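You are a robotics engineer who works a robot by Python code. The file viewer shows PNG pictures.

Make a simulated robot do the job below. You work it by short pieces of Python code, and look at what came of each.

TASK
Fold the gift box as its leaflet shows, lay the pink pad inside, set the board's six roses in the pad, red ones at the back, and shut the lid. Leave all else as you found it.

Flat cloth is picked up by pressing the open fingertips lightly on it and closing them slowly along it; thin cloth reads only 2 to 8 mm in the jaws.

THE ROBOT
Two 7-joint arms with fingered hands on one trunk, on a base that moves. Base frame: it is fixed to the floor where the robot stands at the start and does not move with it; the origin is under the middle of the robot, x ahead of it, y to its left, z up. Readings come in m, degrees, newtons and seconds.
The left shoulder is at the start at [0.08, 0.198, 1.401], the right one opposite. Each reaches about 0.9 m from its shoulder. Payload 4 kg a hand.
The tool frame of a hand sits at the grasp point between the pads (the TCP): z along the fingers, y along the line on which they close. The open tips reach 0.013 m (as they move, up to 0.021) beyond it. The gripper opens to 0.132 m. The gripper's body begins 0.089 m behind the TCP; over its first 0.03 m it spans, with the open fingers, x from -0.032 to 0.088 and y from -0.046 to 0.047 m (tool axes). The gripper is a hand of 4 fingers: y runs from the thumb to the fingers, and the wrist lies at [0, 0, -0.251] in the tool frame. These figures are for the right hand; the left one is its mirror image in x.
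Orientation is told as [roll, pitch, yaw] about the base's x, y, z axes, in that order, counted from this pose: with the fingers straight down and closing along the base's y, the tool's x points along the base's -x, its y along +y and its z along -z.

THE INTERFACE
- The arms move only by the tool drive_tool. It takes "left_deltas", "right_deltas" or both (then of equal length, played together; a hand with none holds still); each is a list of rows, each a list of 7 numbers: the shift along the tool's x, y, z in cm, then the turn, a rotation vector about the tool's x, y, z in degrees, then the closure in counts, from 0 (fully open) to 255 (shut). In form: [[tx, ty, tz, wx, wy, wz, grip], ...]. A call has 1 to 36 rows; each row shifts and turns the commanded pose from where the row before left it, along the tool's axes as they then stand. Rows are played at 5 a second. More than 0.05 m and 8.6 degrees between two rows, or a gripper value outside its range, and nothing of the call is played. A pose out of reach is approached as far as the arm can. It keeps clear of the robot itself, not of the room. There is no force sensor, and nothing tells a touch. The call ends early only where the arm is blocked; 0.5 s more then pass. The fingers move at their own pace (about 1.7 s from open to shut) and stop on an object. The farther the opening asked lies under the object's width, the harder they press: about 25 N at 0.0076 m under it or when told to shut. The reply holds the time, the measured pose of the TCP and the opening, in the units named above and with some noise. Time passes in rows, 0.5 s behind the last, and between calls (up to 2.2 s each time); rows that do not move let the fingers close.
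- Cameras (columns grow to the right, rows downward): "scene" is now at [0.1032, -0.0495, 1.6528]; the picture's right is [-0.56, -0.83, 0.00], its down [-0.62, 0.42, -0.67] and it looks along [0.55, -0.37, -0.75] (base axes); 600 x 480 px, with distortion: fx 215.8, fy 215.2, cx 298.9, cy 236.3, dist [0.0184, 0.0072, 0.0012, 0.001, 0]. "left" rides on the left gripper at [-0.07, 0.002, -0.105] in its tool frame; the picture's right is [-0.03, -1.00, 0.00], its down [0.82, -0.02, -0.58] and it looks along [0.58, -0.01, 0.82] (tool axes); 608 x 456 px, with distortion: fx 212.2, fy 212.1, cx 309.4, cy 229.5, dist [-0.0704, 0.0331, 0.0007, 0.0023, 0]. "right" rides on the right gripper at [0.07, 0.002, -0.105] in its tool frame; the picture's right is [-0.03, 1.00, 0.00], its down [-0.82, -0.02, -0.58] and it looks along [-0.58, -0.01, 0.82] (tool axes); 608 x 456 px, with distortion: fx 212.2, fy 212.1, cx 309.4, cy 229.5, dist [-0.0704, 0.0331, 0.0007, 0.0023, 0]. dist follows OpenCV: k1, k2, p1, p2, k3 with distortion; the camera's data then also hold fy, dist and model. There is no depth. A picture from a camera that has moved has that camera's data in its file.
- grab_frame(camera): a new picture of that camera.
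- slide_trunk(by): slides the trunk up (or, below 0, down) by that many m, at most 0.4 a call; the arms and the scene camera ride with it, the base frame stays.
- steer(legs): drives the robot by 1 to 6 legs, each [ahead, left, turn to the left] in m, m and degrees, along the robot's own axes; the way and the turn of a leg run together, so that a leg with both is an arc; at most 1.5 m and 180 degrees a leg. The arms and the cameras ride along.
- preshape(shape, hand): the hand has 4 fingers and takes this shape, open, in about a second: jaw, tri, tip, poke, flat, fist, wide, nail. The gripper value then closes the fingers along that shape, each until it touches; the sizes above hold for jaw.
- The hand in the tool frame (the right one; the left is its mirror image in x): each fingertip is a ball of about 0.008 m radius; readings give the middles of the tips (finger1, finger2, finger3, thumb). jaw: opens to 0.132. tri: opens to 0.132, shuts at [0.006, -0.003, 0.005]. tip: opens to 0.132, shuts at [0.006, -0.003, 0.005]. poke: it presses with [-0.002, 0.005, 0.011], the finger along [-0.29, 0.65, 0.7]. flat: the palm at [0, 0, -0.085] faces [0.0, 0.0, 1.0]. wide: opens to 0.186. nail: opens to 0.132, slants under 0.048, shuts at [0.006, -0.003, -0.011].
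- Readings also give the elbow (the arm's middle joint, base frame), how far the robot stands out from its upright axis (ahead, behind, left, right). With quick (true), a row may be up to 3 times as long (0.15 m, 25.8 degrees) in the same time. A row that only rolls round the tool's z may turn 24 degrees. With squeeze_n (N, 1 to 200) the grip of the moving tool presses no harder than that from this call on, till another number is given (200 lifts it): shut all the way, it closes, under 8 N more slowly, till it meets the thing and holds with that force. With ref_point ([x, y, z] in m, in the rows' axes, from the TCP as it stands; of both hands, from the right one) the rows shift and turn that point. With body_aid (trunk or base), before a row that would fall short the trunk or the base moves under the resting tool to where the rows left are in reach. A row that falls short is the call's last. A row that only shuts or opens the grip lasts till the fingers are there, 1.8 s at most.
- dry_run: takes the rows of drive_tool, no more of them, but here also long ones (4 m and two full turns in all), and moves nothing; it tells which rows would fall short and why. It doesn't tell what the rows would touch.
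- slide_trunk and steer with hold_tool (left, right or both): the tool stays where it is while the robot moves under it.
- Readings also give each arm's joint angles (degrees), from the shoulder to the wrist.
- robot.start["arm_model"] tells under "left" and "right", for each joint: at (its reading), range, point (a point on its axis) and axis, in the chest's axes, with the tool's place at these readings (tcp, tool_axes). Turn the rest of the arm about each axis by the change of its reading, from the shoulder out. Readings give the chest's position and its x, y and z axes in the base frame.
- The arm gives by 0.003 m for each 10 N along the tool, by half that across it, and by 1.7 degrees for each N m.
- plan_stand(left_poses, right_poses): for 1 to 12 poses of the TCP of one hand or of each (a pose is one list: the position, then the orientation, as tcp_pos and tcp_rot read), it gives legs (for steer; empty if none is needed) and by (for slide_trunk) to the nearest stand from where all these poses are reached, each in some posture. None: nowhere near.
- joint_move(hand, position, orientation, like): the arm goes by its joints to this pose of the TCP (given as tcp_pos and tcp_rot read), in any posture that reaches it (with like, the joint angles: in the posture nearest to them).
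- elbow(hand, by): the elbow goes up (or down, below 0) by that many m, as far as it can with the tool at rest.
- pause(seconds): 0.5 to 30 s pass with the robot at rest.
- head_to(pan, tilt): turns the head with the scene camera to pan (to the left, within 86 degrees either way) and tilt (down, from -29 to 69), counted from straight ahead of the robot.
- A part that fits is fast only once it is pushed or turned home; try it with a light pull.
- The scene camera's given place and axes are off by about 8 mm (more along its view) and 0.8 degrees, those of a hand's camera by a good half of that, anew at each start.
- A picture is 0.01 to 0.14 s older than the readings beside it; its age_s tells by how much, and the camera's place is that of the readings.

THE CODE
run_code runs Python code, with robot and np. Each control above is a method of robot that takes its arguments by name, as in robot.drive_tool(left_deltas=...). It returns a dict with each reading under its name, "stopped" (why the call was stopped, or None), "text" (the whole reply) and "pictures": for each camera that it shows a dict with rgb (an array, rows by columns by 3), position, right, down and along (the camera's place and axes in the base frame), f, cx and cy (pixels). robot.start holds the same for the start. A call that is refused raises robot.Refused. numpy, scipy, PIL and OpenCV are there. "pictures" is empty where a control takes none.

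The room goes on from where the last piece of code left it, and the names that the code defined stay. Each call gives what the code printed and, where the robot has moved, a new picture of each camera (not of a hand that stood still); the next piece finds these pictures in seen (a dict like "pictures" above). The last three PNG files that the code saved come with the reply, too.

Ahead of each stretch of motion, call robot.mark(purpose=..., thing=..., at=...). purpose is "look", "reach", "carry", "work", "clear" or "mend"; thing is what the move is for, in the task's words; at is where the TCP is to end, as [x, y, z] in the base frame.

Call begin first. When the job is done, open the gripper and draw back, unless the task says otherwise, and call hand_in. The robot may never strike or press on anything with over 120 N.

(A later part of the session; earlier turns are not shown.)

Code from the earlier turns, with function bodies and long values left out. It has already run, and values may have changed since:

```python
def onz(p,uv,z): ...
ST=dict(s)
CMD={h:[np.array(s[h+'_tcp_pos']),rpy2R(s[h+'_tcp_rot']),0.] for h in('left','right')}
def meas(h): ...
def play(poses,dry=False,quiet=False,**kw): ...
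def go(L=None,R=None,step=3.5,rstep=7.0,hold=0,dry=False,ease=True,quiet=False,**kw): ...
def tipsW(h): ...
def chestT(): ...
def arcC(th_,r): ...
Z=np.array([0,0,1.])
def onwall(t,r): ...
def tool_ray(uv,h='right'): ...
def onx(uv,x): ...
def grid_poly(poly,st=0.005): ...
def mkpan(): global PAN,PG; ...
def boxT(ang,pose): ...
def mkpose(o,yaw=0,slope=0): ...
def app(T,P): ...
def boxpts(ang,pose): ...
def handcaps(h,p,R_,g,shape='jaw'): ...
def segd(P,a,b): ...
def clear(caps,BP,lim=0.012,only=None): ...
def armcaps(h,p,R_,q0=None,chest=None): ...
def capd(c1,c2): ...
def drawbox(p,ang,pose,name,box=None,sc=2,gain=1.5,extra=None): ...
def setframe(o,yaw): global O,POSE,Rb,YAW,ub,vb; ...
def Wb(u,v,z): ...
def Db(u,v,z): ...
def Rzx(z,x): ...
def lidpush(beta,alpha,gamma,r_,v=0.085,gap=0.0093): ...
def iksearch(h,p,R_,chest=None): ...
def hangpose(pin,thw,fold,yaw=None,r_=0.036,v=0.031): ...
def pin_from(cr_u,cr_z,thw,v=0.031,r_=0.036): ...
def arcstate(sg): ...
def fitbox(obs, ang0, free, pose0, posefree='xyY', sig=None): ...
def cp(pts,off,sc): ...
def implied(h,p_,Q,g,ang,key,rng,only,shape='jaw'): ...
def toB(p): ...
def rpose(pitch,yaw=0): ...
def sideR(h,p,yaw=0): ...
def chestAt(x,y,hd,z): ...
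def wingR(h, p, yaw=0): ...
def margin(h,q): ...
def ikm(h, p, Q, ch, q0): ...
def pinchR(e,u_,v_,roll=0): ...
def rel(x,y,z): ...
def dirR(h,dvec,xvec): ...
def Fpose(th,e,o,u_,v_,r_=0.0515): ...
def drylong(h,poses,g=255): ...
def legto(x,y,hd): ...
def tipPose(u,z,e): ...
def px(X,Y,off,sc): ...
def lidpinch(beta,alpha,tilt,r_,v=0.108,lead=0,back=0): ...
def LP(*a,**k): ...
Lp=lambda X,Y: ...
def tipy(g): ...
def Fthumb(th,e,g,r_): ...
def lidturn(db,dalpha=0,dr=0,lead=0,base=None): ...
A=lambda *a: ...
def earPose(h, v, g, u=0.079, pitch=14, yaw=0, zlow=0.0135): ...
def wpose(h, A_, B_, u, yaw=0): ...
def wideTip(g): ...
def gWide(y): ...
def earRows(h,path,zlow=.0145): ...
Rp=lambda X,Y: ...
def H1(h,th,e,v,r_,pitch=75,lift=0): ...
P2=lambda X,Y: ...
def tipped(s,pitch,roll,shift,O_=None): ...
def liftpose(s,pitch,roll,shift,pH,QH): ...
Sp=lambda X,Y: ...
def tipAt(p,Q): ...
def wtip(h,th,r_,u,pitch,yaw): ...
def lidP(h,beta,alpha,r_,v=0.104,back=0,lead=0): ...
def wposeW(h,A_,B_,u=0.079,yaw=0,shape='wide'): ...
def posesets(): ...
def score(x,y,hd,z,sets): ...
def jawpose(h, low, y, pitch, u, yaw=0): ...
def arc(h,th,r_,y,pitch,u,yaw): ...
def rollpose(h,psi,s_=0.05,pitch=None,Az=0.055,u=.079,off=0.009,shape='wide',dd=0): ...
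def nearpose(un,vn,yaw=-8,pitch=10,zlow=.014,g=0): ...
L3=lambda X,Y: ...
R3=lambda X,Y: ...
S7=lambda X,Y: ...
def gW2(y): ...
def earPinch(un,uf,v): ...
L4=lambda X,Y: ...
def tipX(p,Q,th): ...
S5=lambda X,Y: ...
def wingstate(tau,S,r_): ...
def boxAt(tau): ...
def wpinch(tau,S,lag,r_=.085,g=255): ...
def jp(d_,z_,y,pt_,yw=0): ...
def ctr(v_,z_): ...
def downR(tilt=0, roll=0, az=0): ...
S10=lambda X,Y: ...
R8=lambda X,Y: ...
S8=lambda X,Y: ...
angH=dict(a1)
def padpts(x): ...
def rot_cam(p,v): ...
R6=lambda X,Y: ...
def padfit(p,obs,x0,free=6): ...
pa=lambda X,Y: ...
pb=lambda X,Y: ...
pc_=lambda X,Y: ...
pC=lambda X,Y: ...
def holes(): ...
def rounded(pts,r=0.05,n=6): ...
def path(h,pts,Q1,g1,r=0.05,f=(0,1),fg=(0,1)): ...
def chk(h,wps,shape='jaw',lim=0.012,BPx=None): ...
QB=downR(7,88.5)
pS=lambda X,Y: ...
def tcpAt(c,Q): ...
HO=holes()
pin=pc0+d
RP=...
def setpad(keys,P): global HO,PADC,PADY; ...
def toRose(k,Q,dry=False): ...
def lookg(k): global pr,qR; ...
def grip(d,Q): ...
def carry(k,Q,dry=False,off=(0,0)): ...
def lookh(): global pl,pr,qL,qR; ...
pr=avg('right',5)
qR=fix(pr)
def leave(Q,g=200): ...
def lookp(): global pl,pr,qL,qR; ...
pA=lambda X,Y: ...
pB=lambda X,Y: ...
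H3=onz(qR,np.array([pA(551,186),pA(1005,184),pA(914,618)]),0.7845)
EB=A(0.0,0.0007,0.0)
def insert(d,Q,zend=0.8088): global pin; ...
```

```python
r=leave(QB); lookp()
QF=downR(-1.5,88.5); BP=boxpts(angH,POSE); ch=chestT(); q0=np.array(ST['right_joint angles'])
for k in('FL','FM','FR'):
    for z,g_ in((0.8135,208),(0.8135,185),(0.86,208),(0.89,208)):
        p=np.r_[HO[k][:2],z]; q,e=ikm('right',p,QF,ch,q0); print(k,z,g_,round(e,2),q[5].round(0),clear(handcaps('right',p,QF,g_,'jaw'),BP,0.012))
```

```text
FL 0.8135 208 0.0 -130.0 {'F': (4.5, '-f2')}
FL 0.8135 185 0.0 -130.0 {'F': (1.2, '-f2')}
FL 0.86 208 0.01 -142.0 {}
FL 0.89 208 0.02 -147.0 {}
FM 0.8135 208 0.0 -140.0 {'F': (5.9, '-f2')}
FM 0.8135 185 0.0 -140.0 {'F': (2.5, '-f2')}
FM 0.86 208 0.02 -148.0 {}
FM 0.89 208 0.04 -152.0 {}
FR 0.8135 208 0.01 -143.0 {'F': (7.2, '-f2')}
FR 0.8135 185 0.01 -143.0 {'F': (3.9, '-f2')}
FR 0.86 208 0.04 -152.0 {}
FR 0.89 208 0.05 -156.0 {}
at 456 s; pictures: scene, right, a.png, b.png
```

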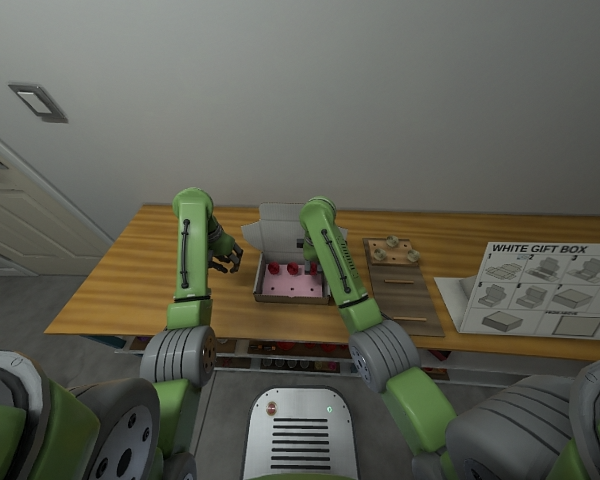

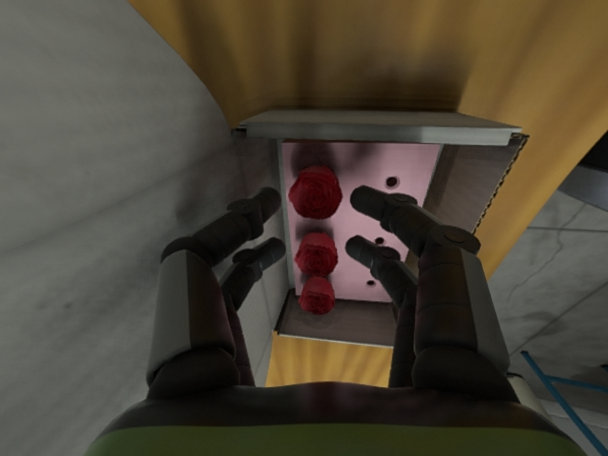

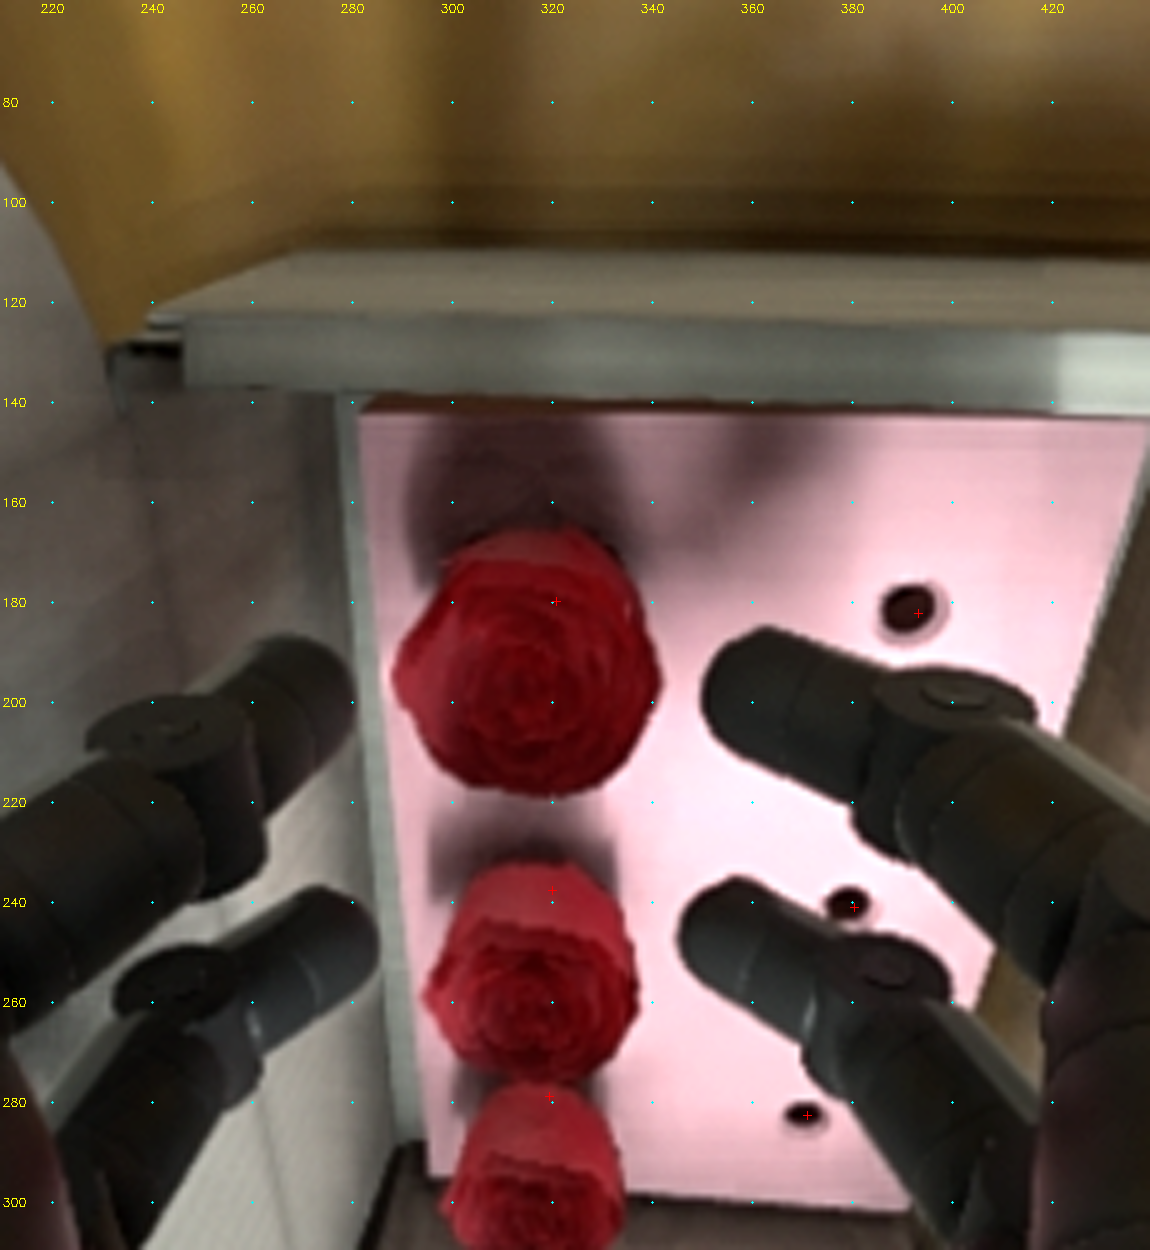

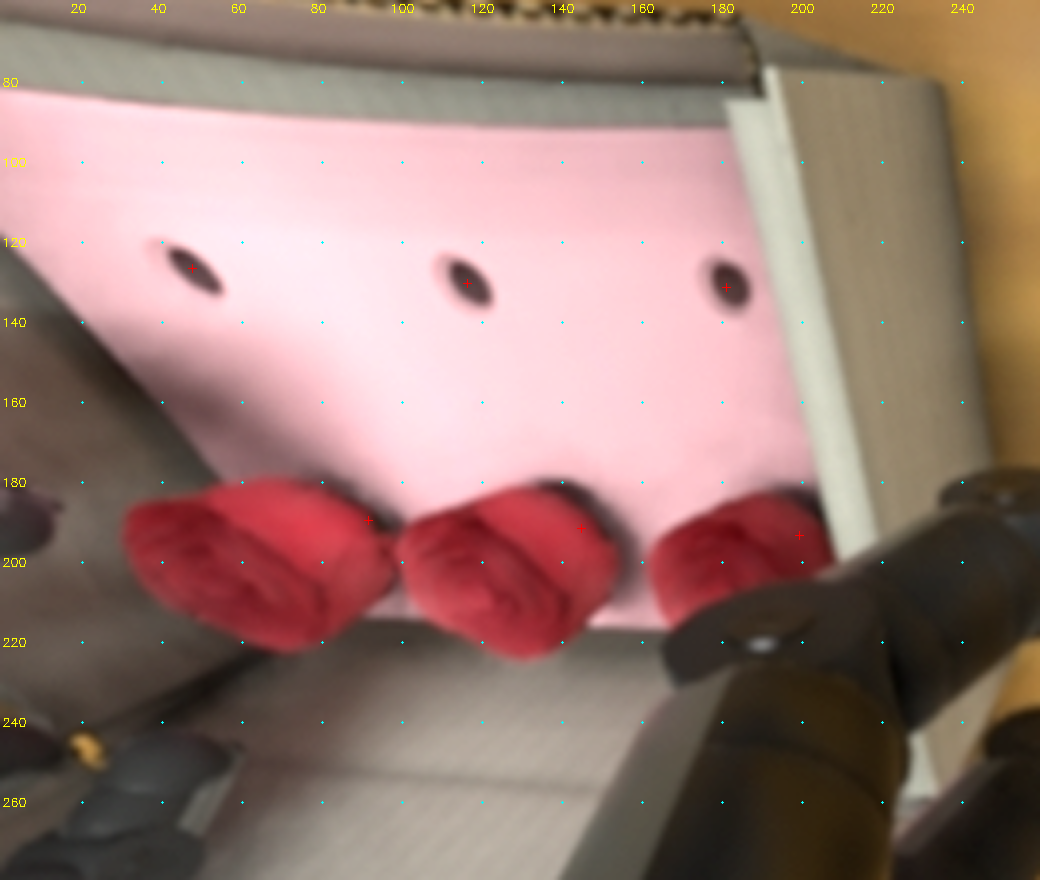

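```python
pA=lambda X,Y:px(X,Y,(210,60),5)
H3=onz(qR,np.array([pA(912,612),pA(851,907),pA(804,1116)]),0.7845); print(H3.round(4))
setpad(['FR','FM'],H3[:2]); PADY=-1.25; PADC=np.array([0.7510,0.6290,0.7845]); HO=holes()
def QZ(z): return downR(-1.5+7.5*np.clip((z-0.862)/0.04,0,1),88.5)
def toRose2(k,dry=False,first=False):
    pg=tcpAt(RP[k],QF)-EB; p=CMD['right'][0]
    pts=[(p[0]-(0.008 if p[0]>0.75 else -0.008),p[1]-0.01,0.885),(0.76,0.40,0.888),np.r_[pg[:2],0.888],pg]
    w=path('right',pts,QF,192,r=[0.025,0.10,0.04],f=(0.1,0.8))
    if not first: w=[(a,QZ(a[2]) if a[1]>0.36 else QF,c) for a,b,c in w]
    w=[(a,b,c,4.5 if a[2]>0.87 else 2.2) for a,b,c in w]
    chk('right',w,'jaw',0.008)
    if dry: return
    robot.mark(purpose='reach',thing='cream rose',at=[float(x) for x in pg]); return go(R=w,step=4.5)
EB=A(0.0008,0.0006,0.0)
r=toRose2('FL',first=True); lookg('FL')
```

```text
[[0.7172 0.5623 0.7845]
 [0.7182 0.6294 0.7845]
 [0.7197 0.6964 0.7845]]
pad [0.7506 0.6288 0.7845] -0.9
10 rows
left [0.7493 0.8265 0.8855] [  4.2  -0.1 178.1] open 0.0064 err mm [ 1.8 -3.2 -0.6] deg 0.8 q [7.1, -19.8, 88.3, 47.1, 73.0, -157.6, -28.4]
right [0.8443 0.3078 0.8167] [ 1.5  0.  88.6] open 0.0448 err mm [-0.6 -0.9 -1.3] deg 0.1 q [10.5, 12.0, 56.6, 35.2, 48.8, -133.1, -140.1]
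t 458.6 base [0.2676, 0.5977, 0.3] chest [0.2708, 0.5982, 1.2237]
tips mid [0.8443 0.3075 0.8116] rose [0.8456 0.3093 0.813 ]
at 459 s; pictures: scene, right, a.png
```

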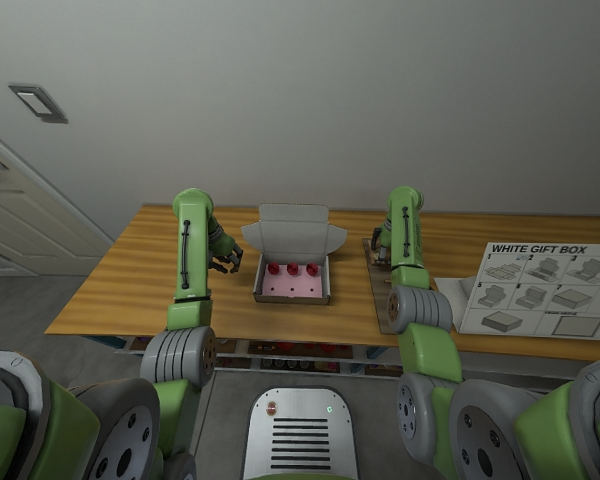

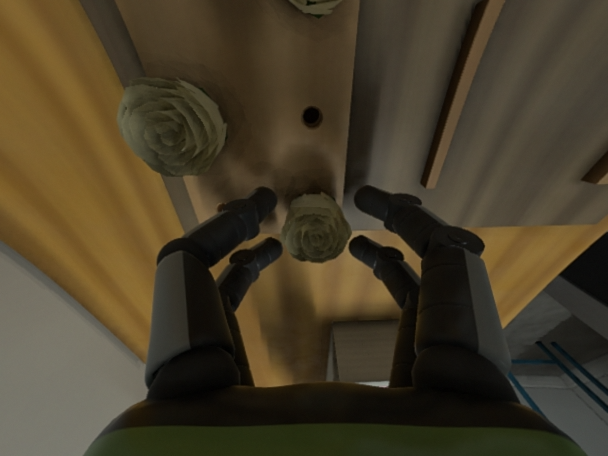

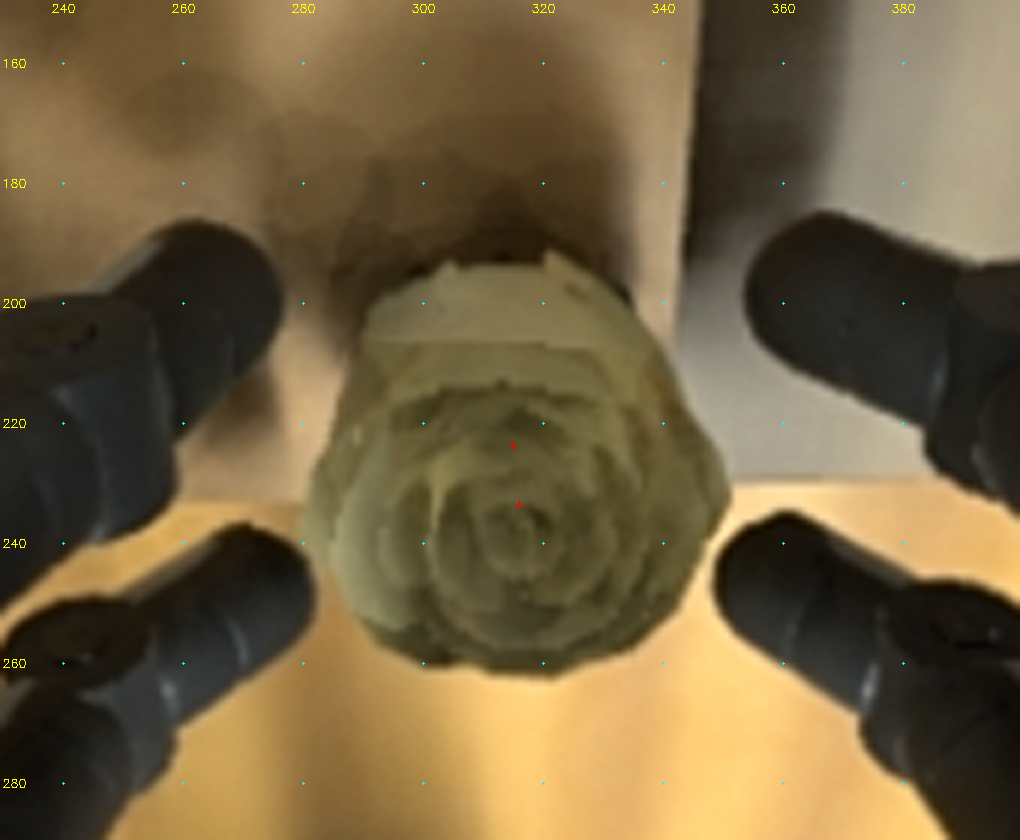

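```python
def carry2(k,dry=False,off=(0,0)):
    p=CMD['right'][0].copy(); t1=tcpAt(np.r_[HO[k][:2]+off,0.855],QF)
    pts=[np.r_[p[:2],0.90],(0.765,0.40,0.903),(t1[0]+0.008,t1[1]-0.015,0.902),t1+A(0,0,0.025),t1]
    w=path('right',pts,QF,255,r=[0.035,0.09,0.04,0.02])
    w=[(p+0.004*Z,QF,255,0.6),(p+0.024*Z,QF,255,1.3)]+[(a,QZ(a[2]),c,4.4 if a[2]>0.885 else 2.6) for a,b,c in w]
    chk('right',w,'jaw',0.008)
    if dry: return
    robot.mark(purpose='carry',thing='cream rose',at=[float(t1[0]),float(t1[1]),0.814]); return go(R=w,step=4.2)
r=grip((0.0,0.0017,0.0013),QF)
if 0.02<ST['right_opening']<0.034:
    r=carry2('FL',off=(-0.0005,0.001)); lookh()
```

```text
grip 0.0246 [[0.0179, 0.0221, 0.0061], [-0.0171, 0.0222, 0.0059], [-0.0181, -0.0204, 0.0054], [0.0182, -0.0201, 0.0058]] [0.8447, 0.3098, 0.819]
16 rows
left [0.7492 0.8274 0.8854] [  4.2  -0.1 178.1] open 0.0064 err mm [ 1.7 -2.3 -0.7] deg 0.8 q [7.1, -20.0, 89.3, 46.1, 72.3, -156.8, -29.1]
right [0.7191 0.6989 0.8614] [ 1.8  0.1 88.2] open 0.0255 err mm [-0.6  1.3  1.4] deg 0.4 q [-38.3, 1.5, 79.5, 24.8, 52.7, -136.8, -88.0]
t 463.5 base [0.2676, 0.5977, 0.3] chest [0.2706, 0.5983, 1.2223]
tips mid [0.7192 0.6989 0.8566] [[0.0179, 0.0194, 0.0042], [-0.0183, 0.0189, 0.0055], [-0.0183, -0.0198, 0.0051], [0.0185, -0.0193, 0.0042]]
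left box (115, 94, 205, 184)
at 463 s; pictures: scene, right, a.png, b.png
```

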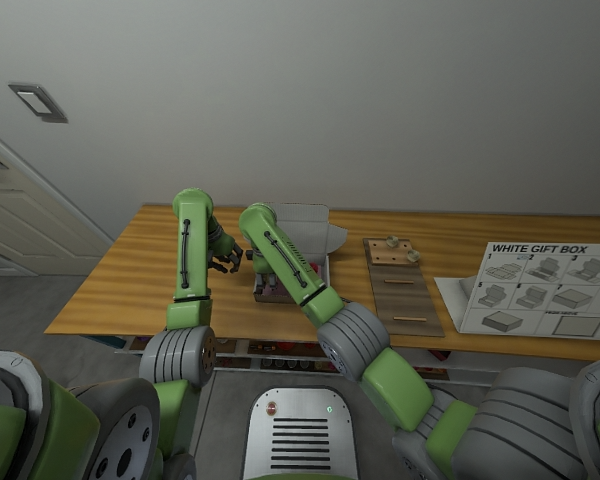

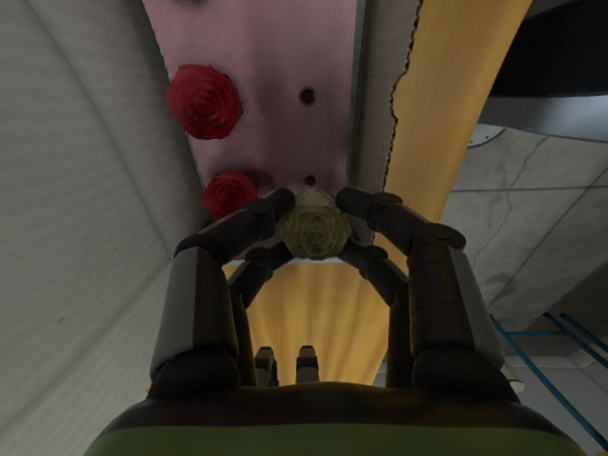

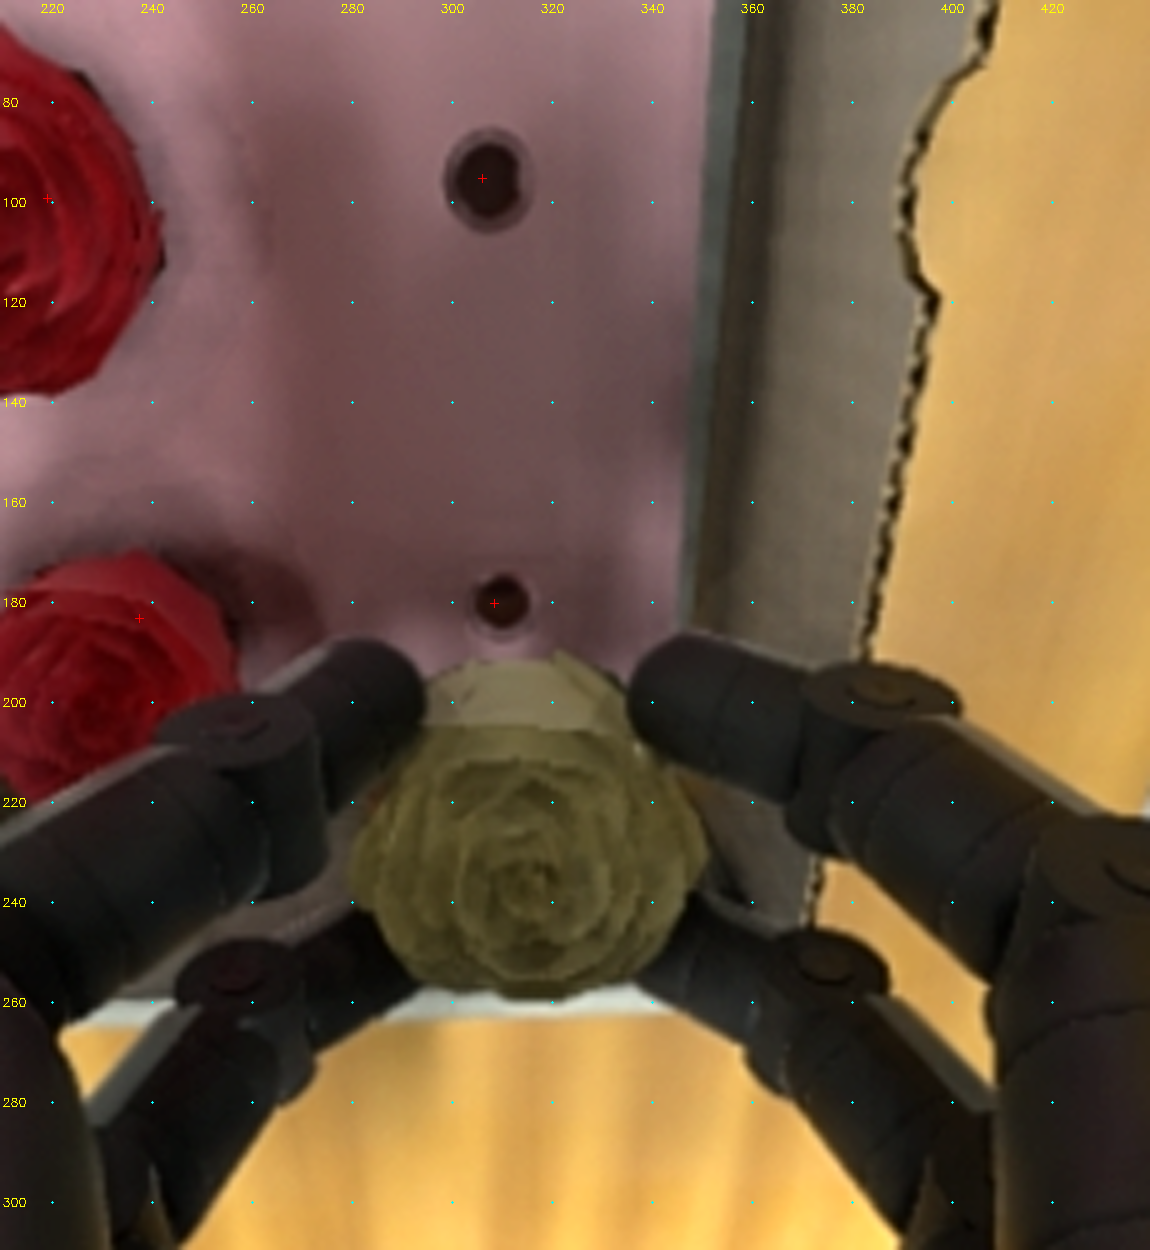

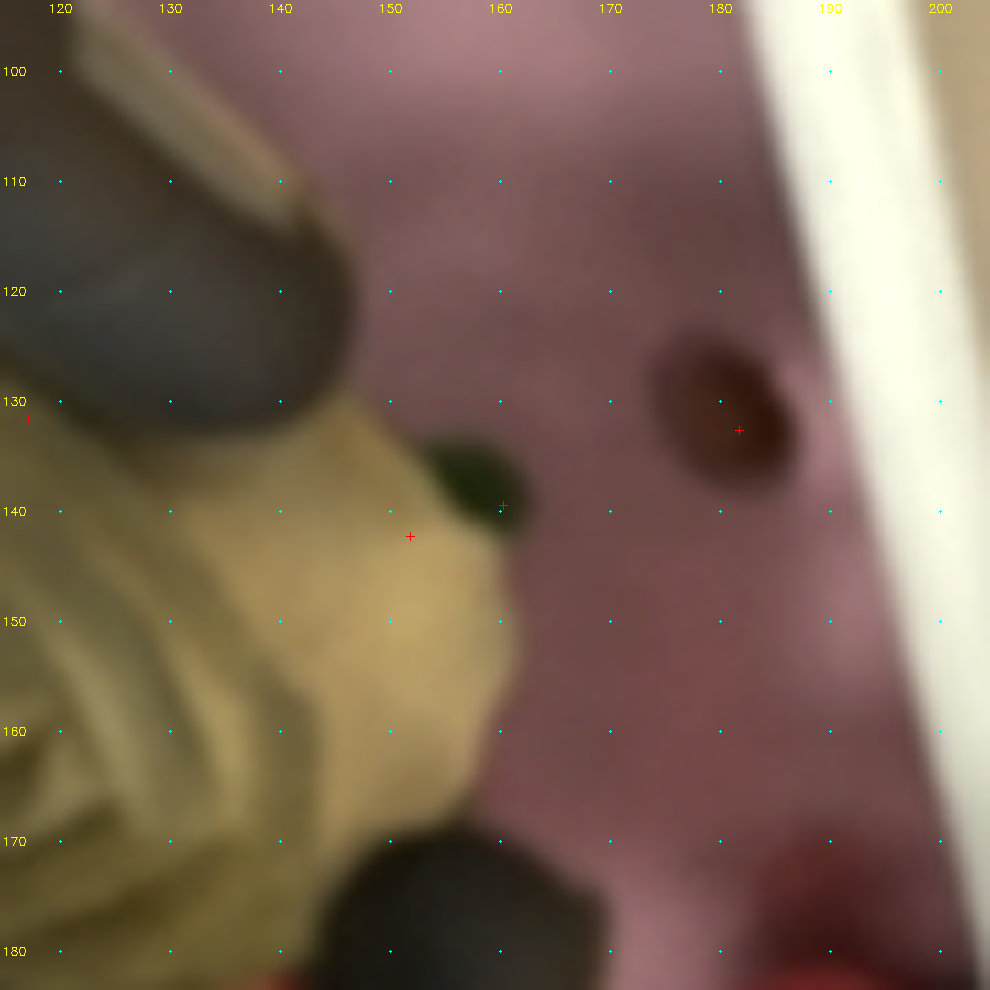

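```python
r=insert((0.0008,-0.002),QF); lookp()
```

```text
err [ 0.7  1.3 -1.6] tips [0.721  0.6967 0.8119] [[0.0179, 0.0194, 0.0042], [-0.0183, 0.0189, 0.0055], [-0.0183, -0.0198, 0.0051], [0.0195, -0.0182, 0.0053]]
pressed err [ 2.  -0.1  4.3] [0.7225, 0.6955, 0.8131] [[0.0179, 0.0194, 0.0042], [-0.0177, 0.0188, 0.0038], [-0.0187, -0.019, 0.0032], [0.0195, -0.0182, 0.0053]]
at 466 s; pictures: scene, right, a.png, b.png
```

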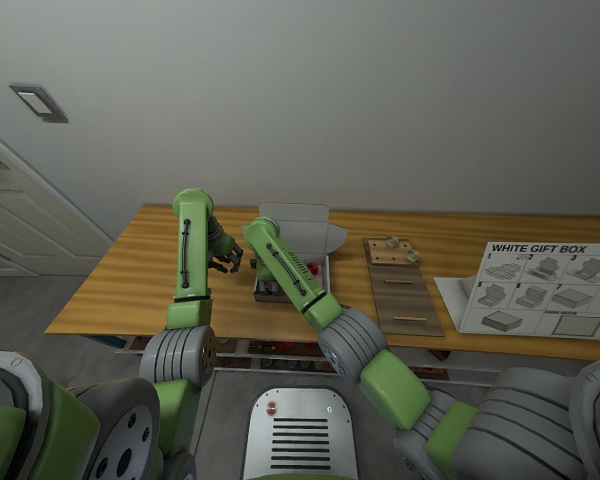

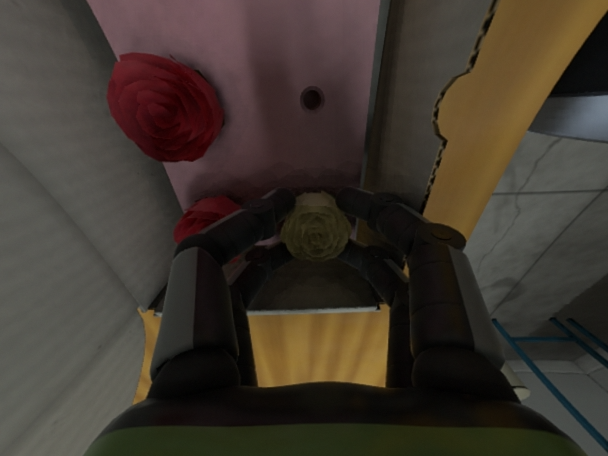

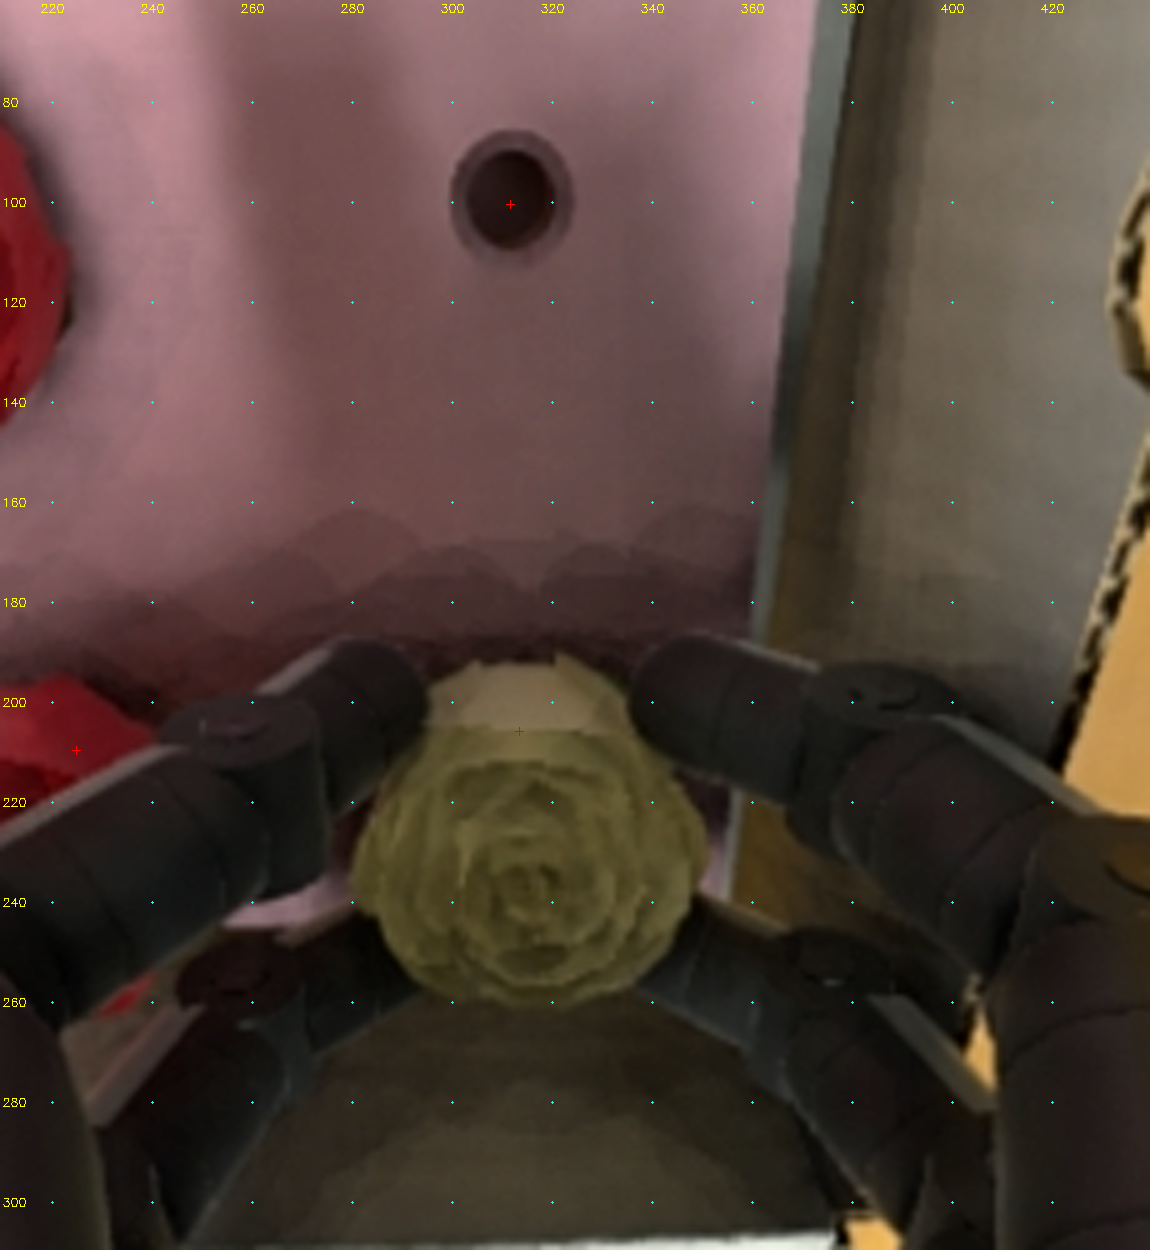

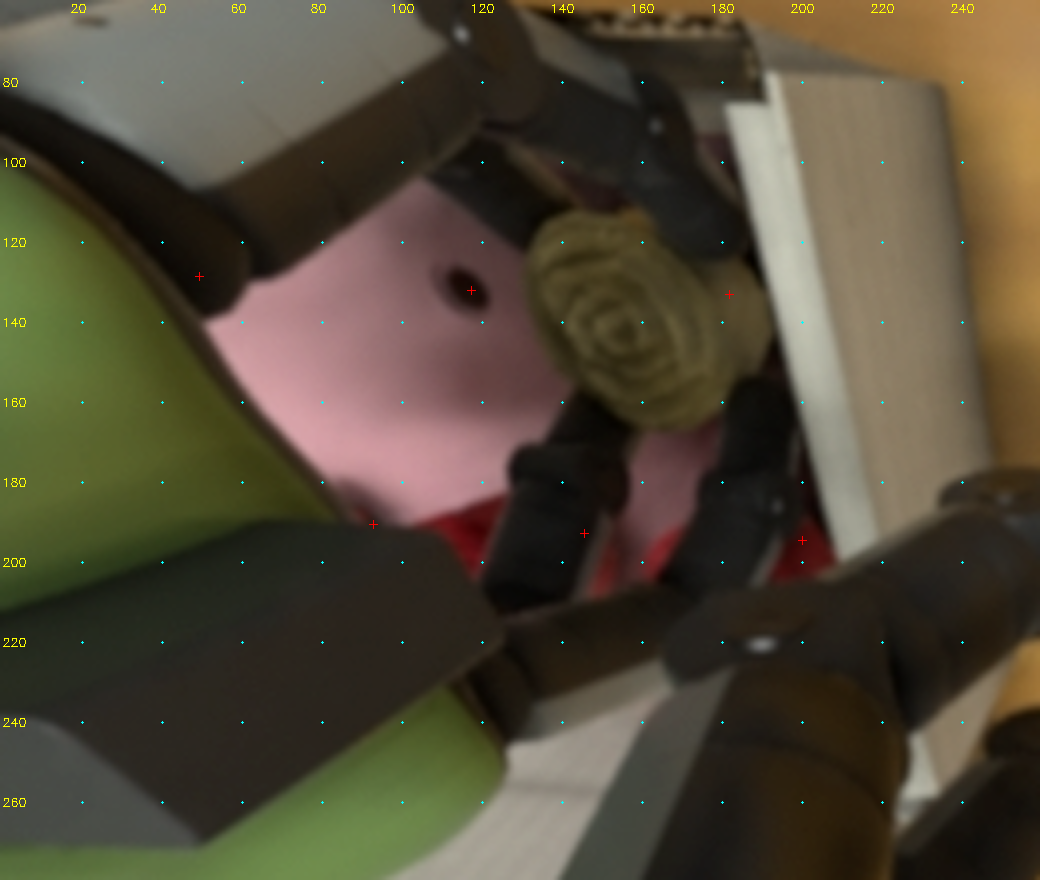

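```python
r=leave(QF,206); lookp(); prL=pr; os_=None
import shutil; shutil.copy('a.png','c.png')
EB=A(0.0003,0.0,0.0)
r=toRose2('BM'); lookg('BM')
```

```text
15 rows
left [0.7502 0.8257 0.8866] [  4.2  -0.1 178.1] open 0.0064 err mm [ 2.7 -4.   0.5] deg 0.8 q [7.1, -20.2, 89.5, 46.1, 72.3, -156.8, -29.1]
right [0.9097 0.2462 0.8187] [ 1.6  0.3 88.6] open 0.0454 err mm [ 0.6 -1.1  0.7] deg 0.3 q [15.1, 39.7, 31.2, 25.5, 40.7, -120.8, -152.4]
t 471.8 base [0.2676, 0.5977, 0.3] chest [0.2726, 0.5974, 1.2218]
tips mid [0.9096 0.2462 0.8131] rose [0.9093 0.2473 0.813 ]
at 472 s; pictures: scene, right, b.png, c.png, a.png
```

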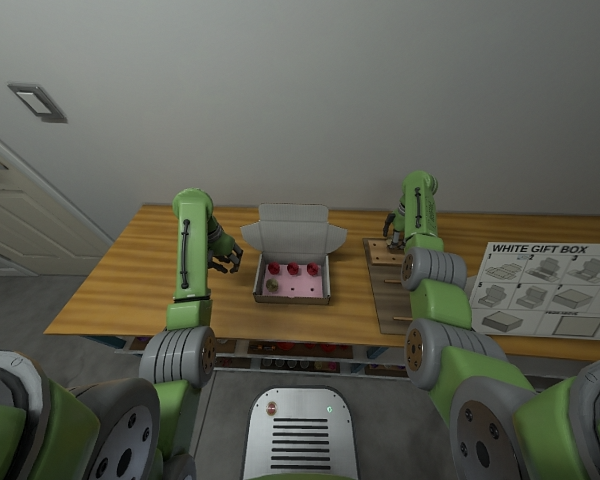

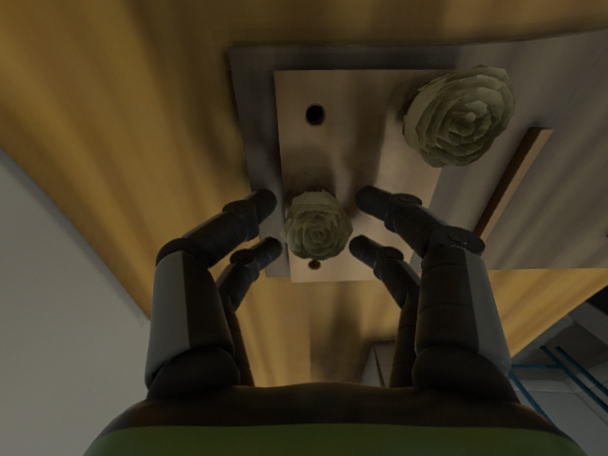

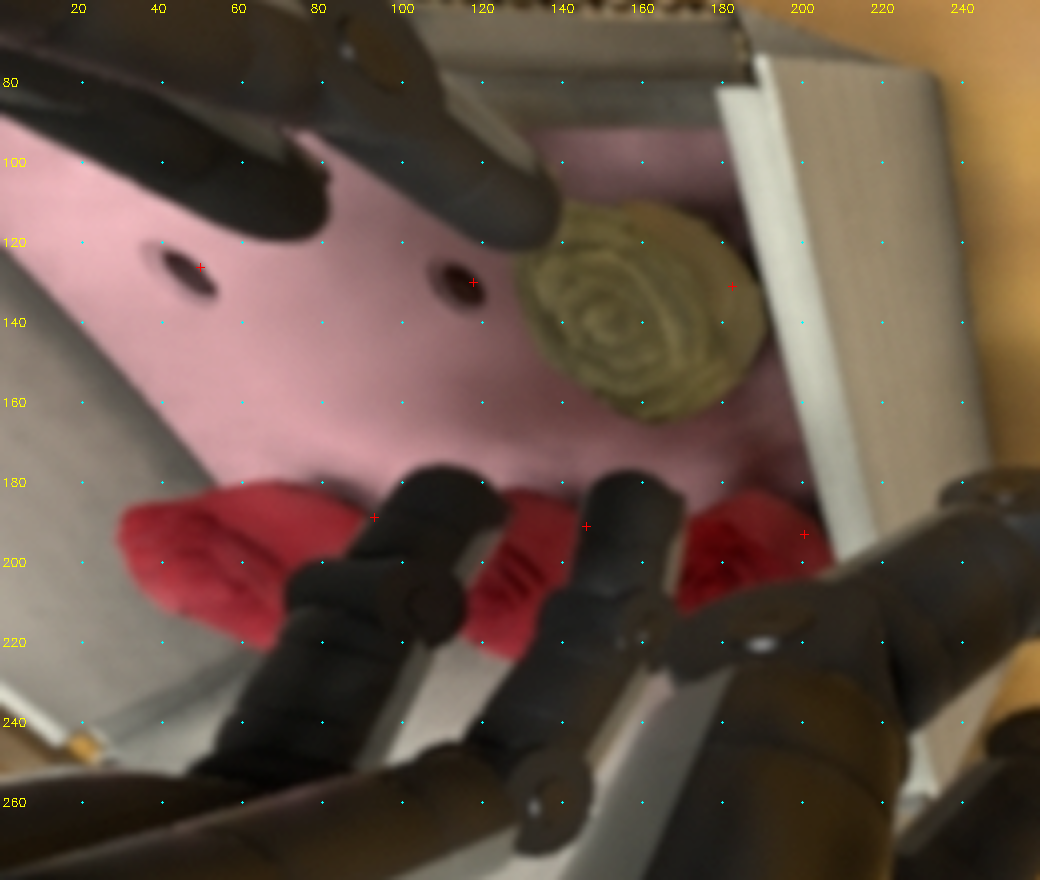

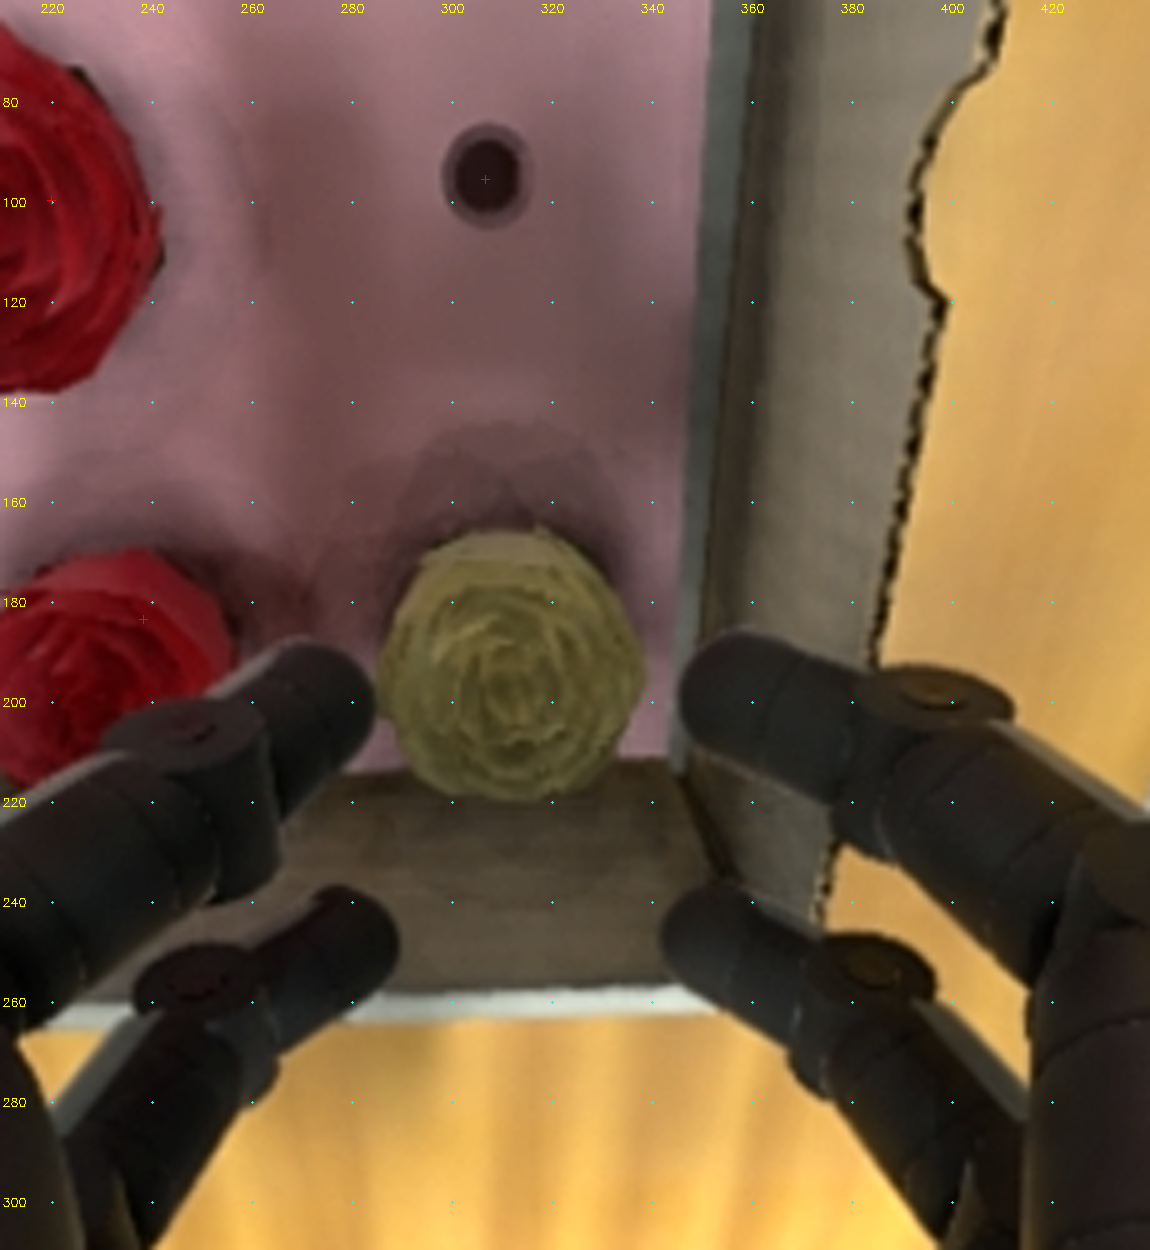

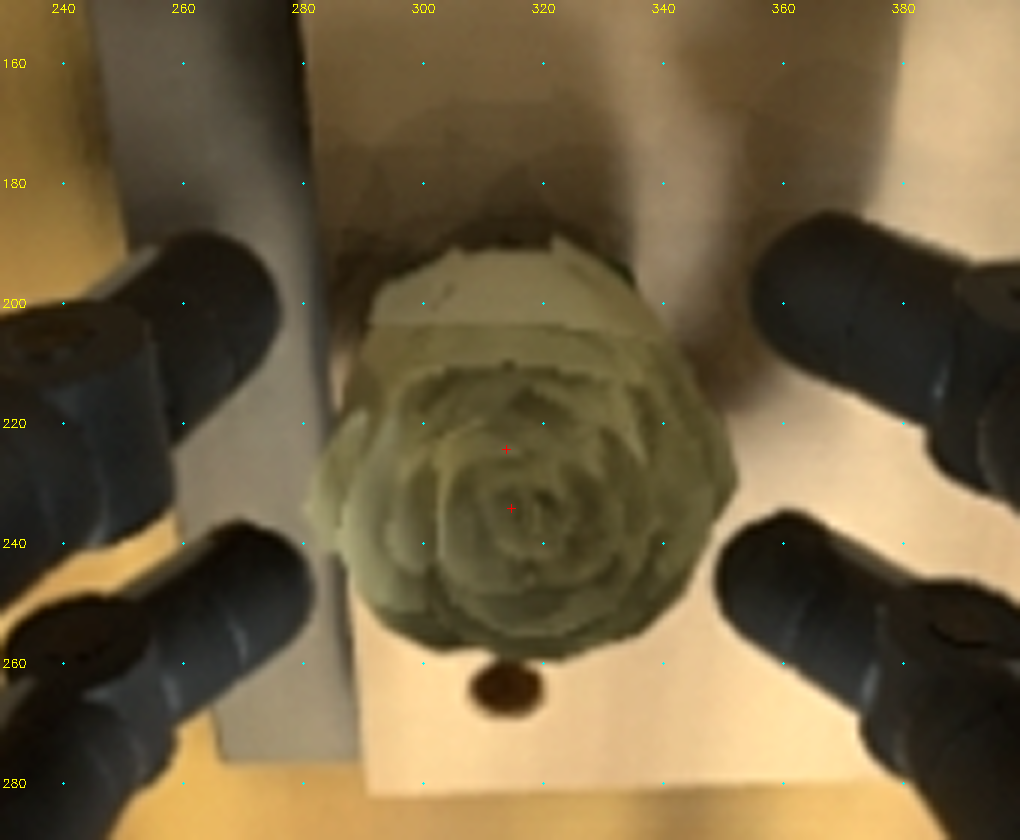

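```python
r=grip((-0.0008,0.0008,-0.0003),QF)
if 0.02<ST['right_opening']<0.034:
    r=carry2('FM',off=(-0.0005,-0.0005)); lookh()
```

```text
grip 0.026 [[0.0187, 0.0214, 0.0051], [-0.0178, 0.0201, 0.0048], [-0.0176, -0.0203, 0.0062], [0.0185, -0.0221, 0.005]] [0.908, 0.2488, 0.818]
16 rows
left [0.7492 0.8285 0.8858] [  4.3  -0.1 178.3] open 0.0064 err mm [ 1.7 -1.2 -0.3] deg 0.8 q [7.1, -20.0, 89.3, 46.0, 72.3, -156.8, -29.1]
right [0.7161 0.6315 0.8614] [ 1.7  0.3 88.3] open 0.026 err mm [-2.1  2.3  1.4] deg 0.4 q [-31.7, -11.6, 88.7, 30.3, 54.7, -140.0, -92.4]
t 476.9 base [0.2676, 0.5977, 0.3] chest [0.2708, 0.5991, 1.2232]
tips mid [0.7167 0.6314 0.8568] [[0.0186, 0.0198, 0.0052], [-0.0187, 0.017, 0.0047], [-0.0185, -0.0188, 0.0035], [0.0189, -0.0208, 0.005]]
left box (39, 91, 129, 181)
at 477 s; pictures: scene, right, a.png, b.png
```

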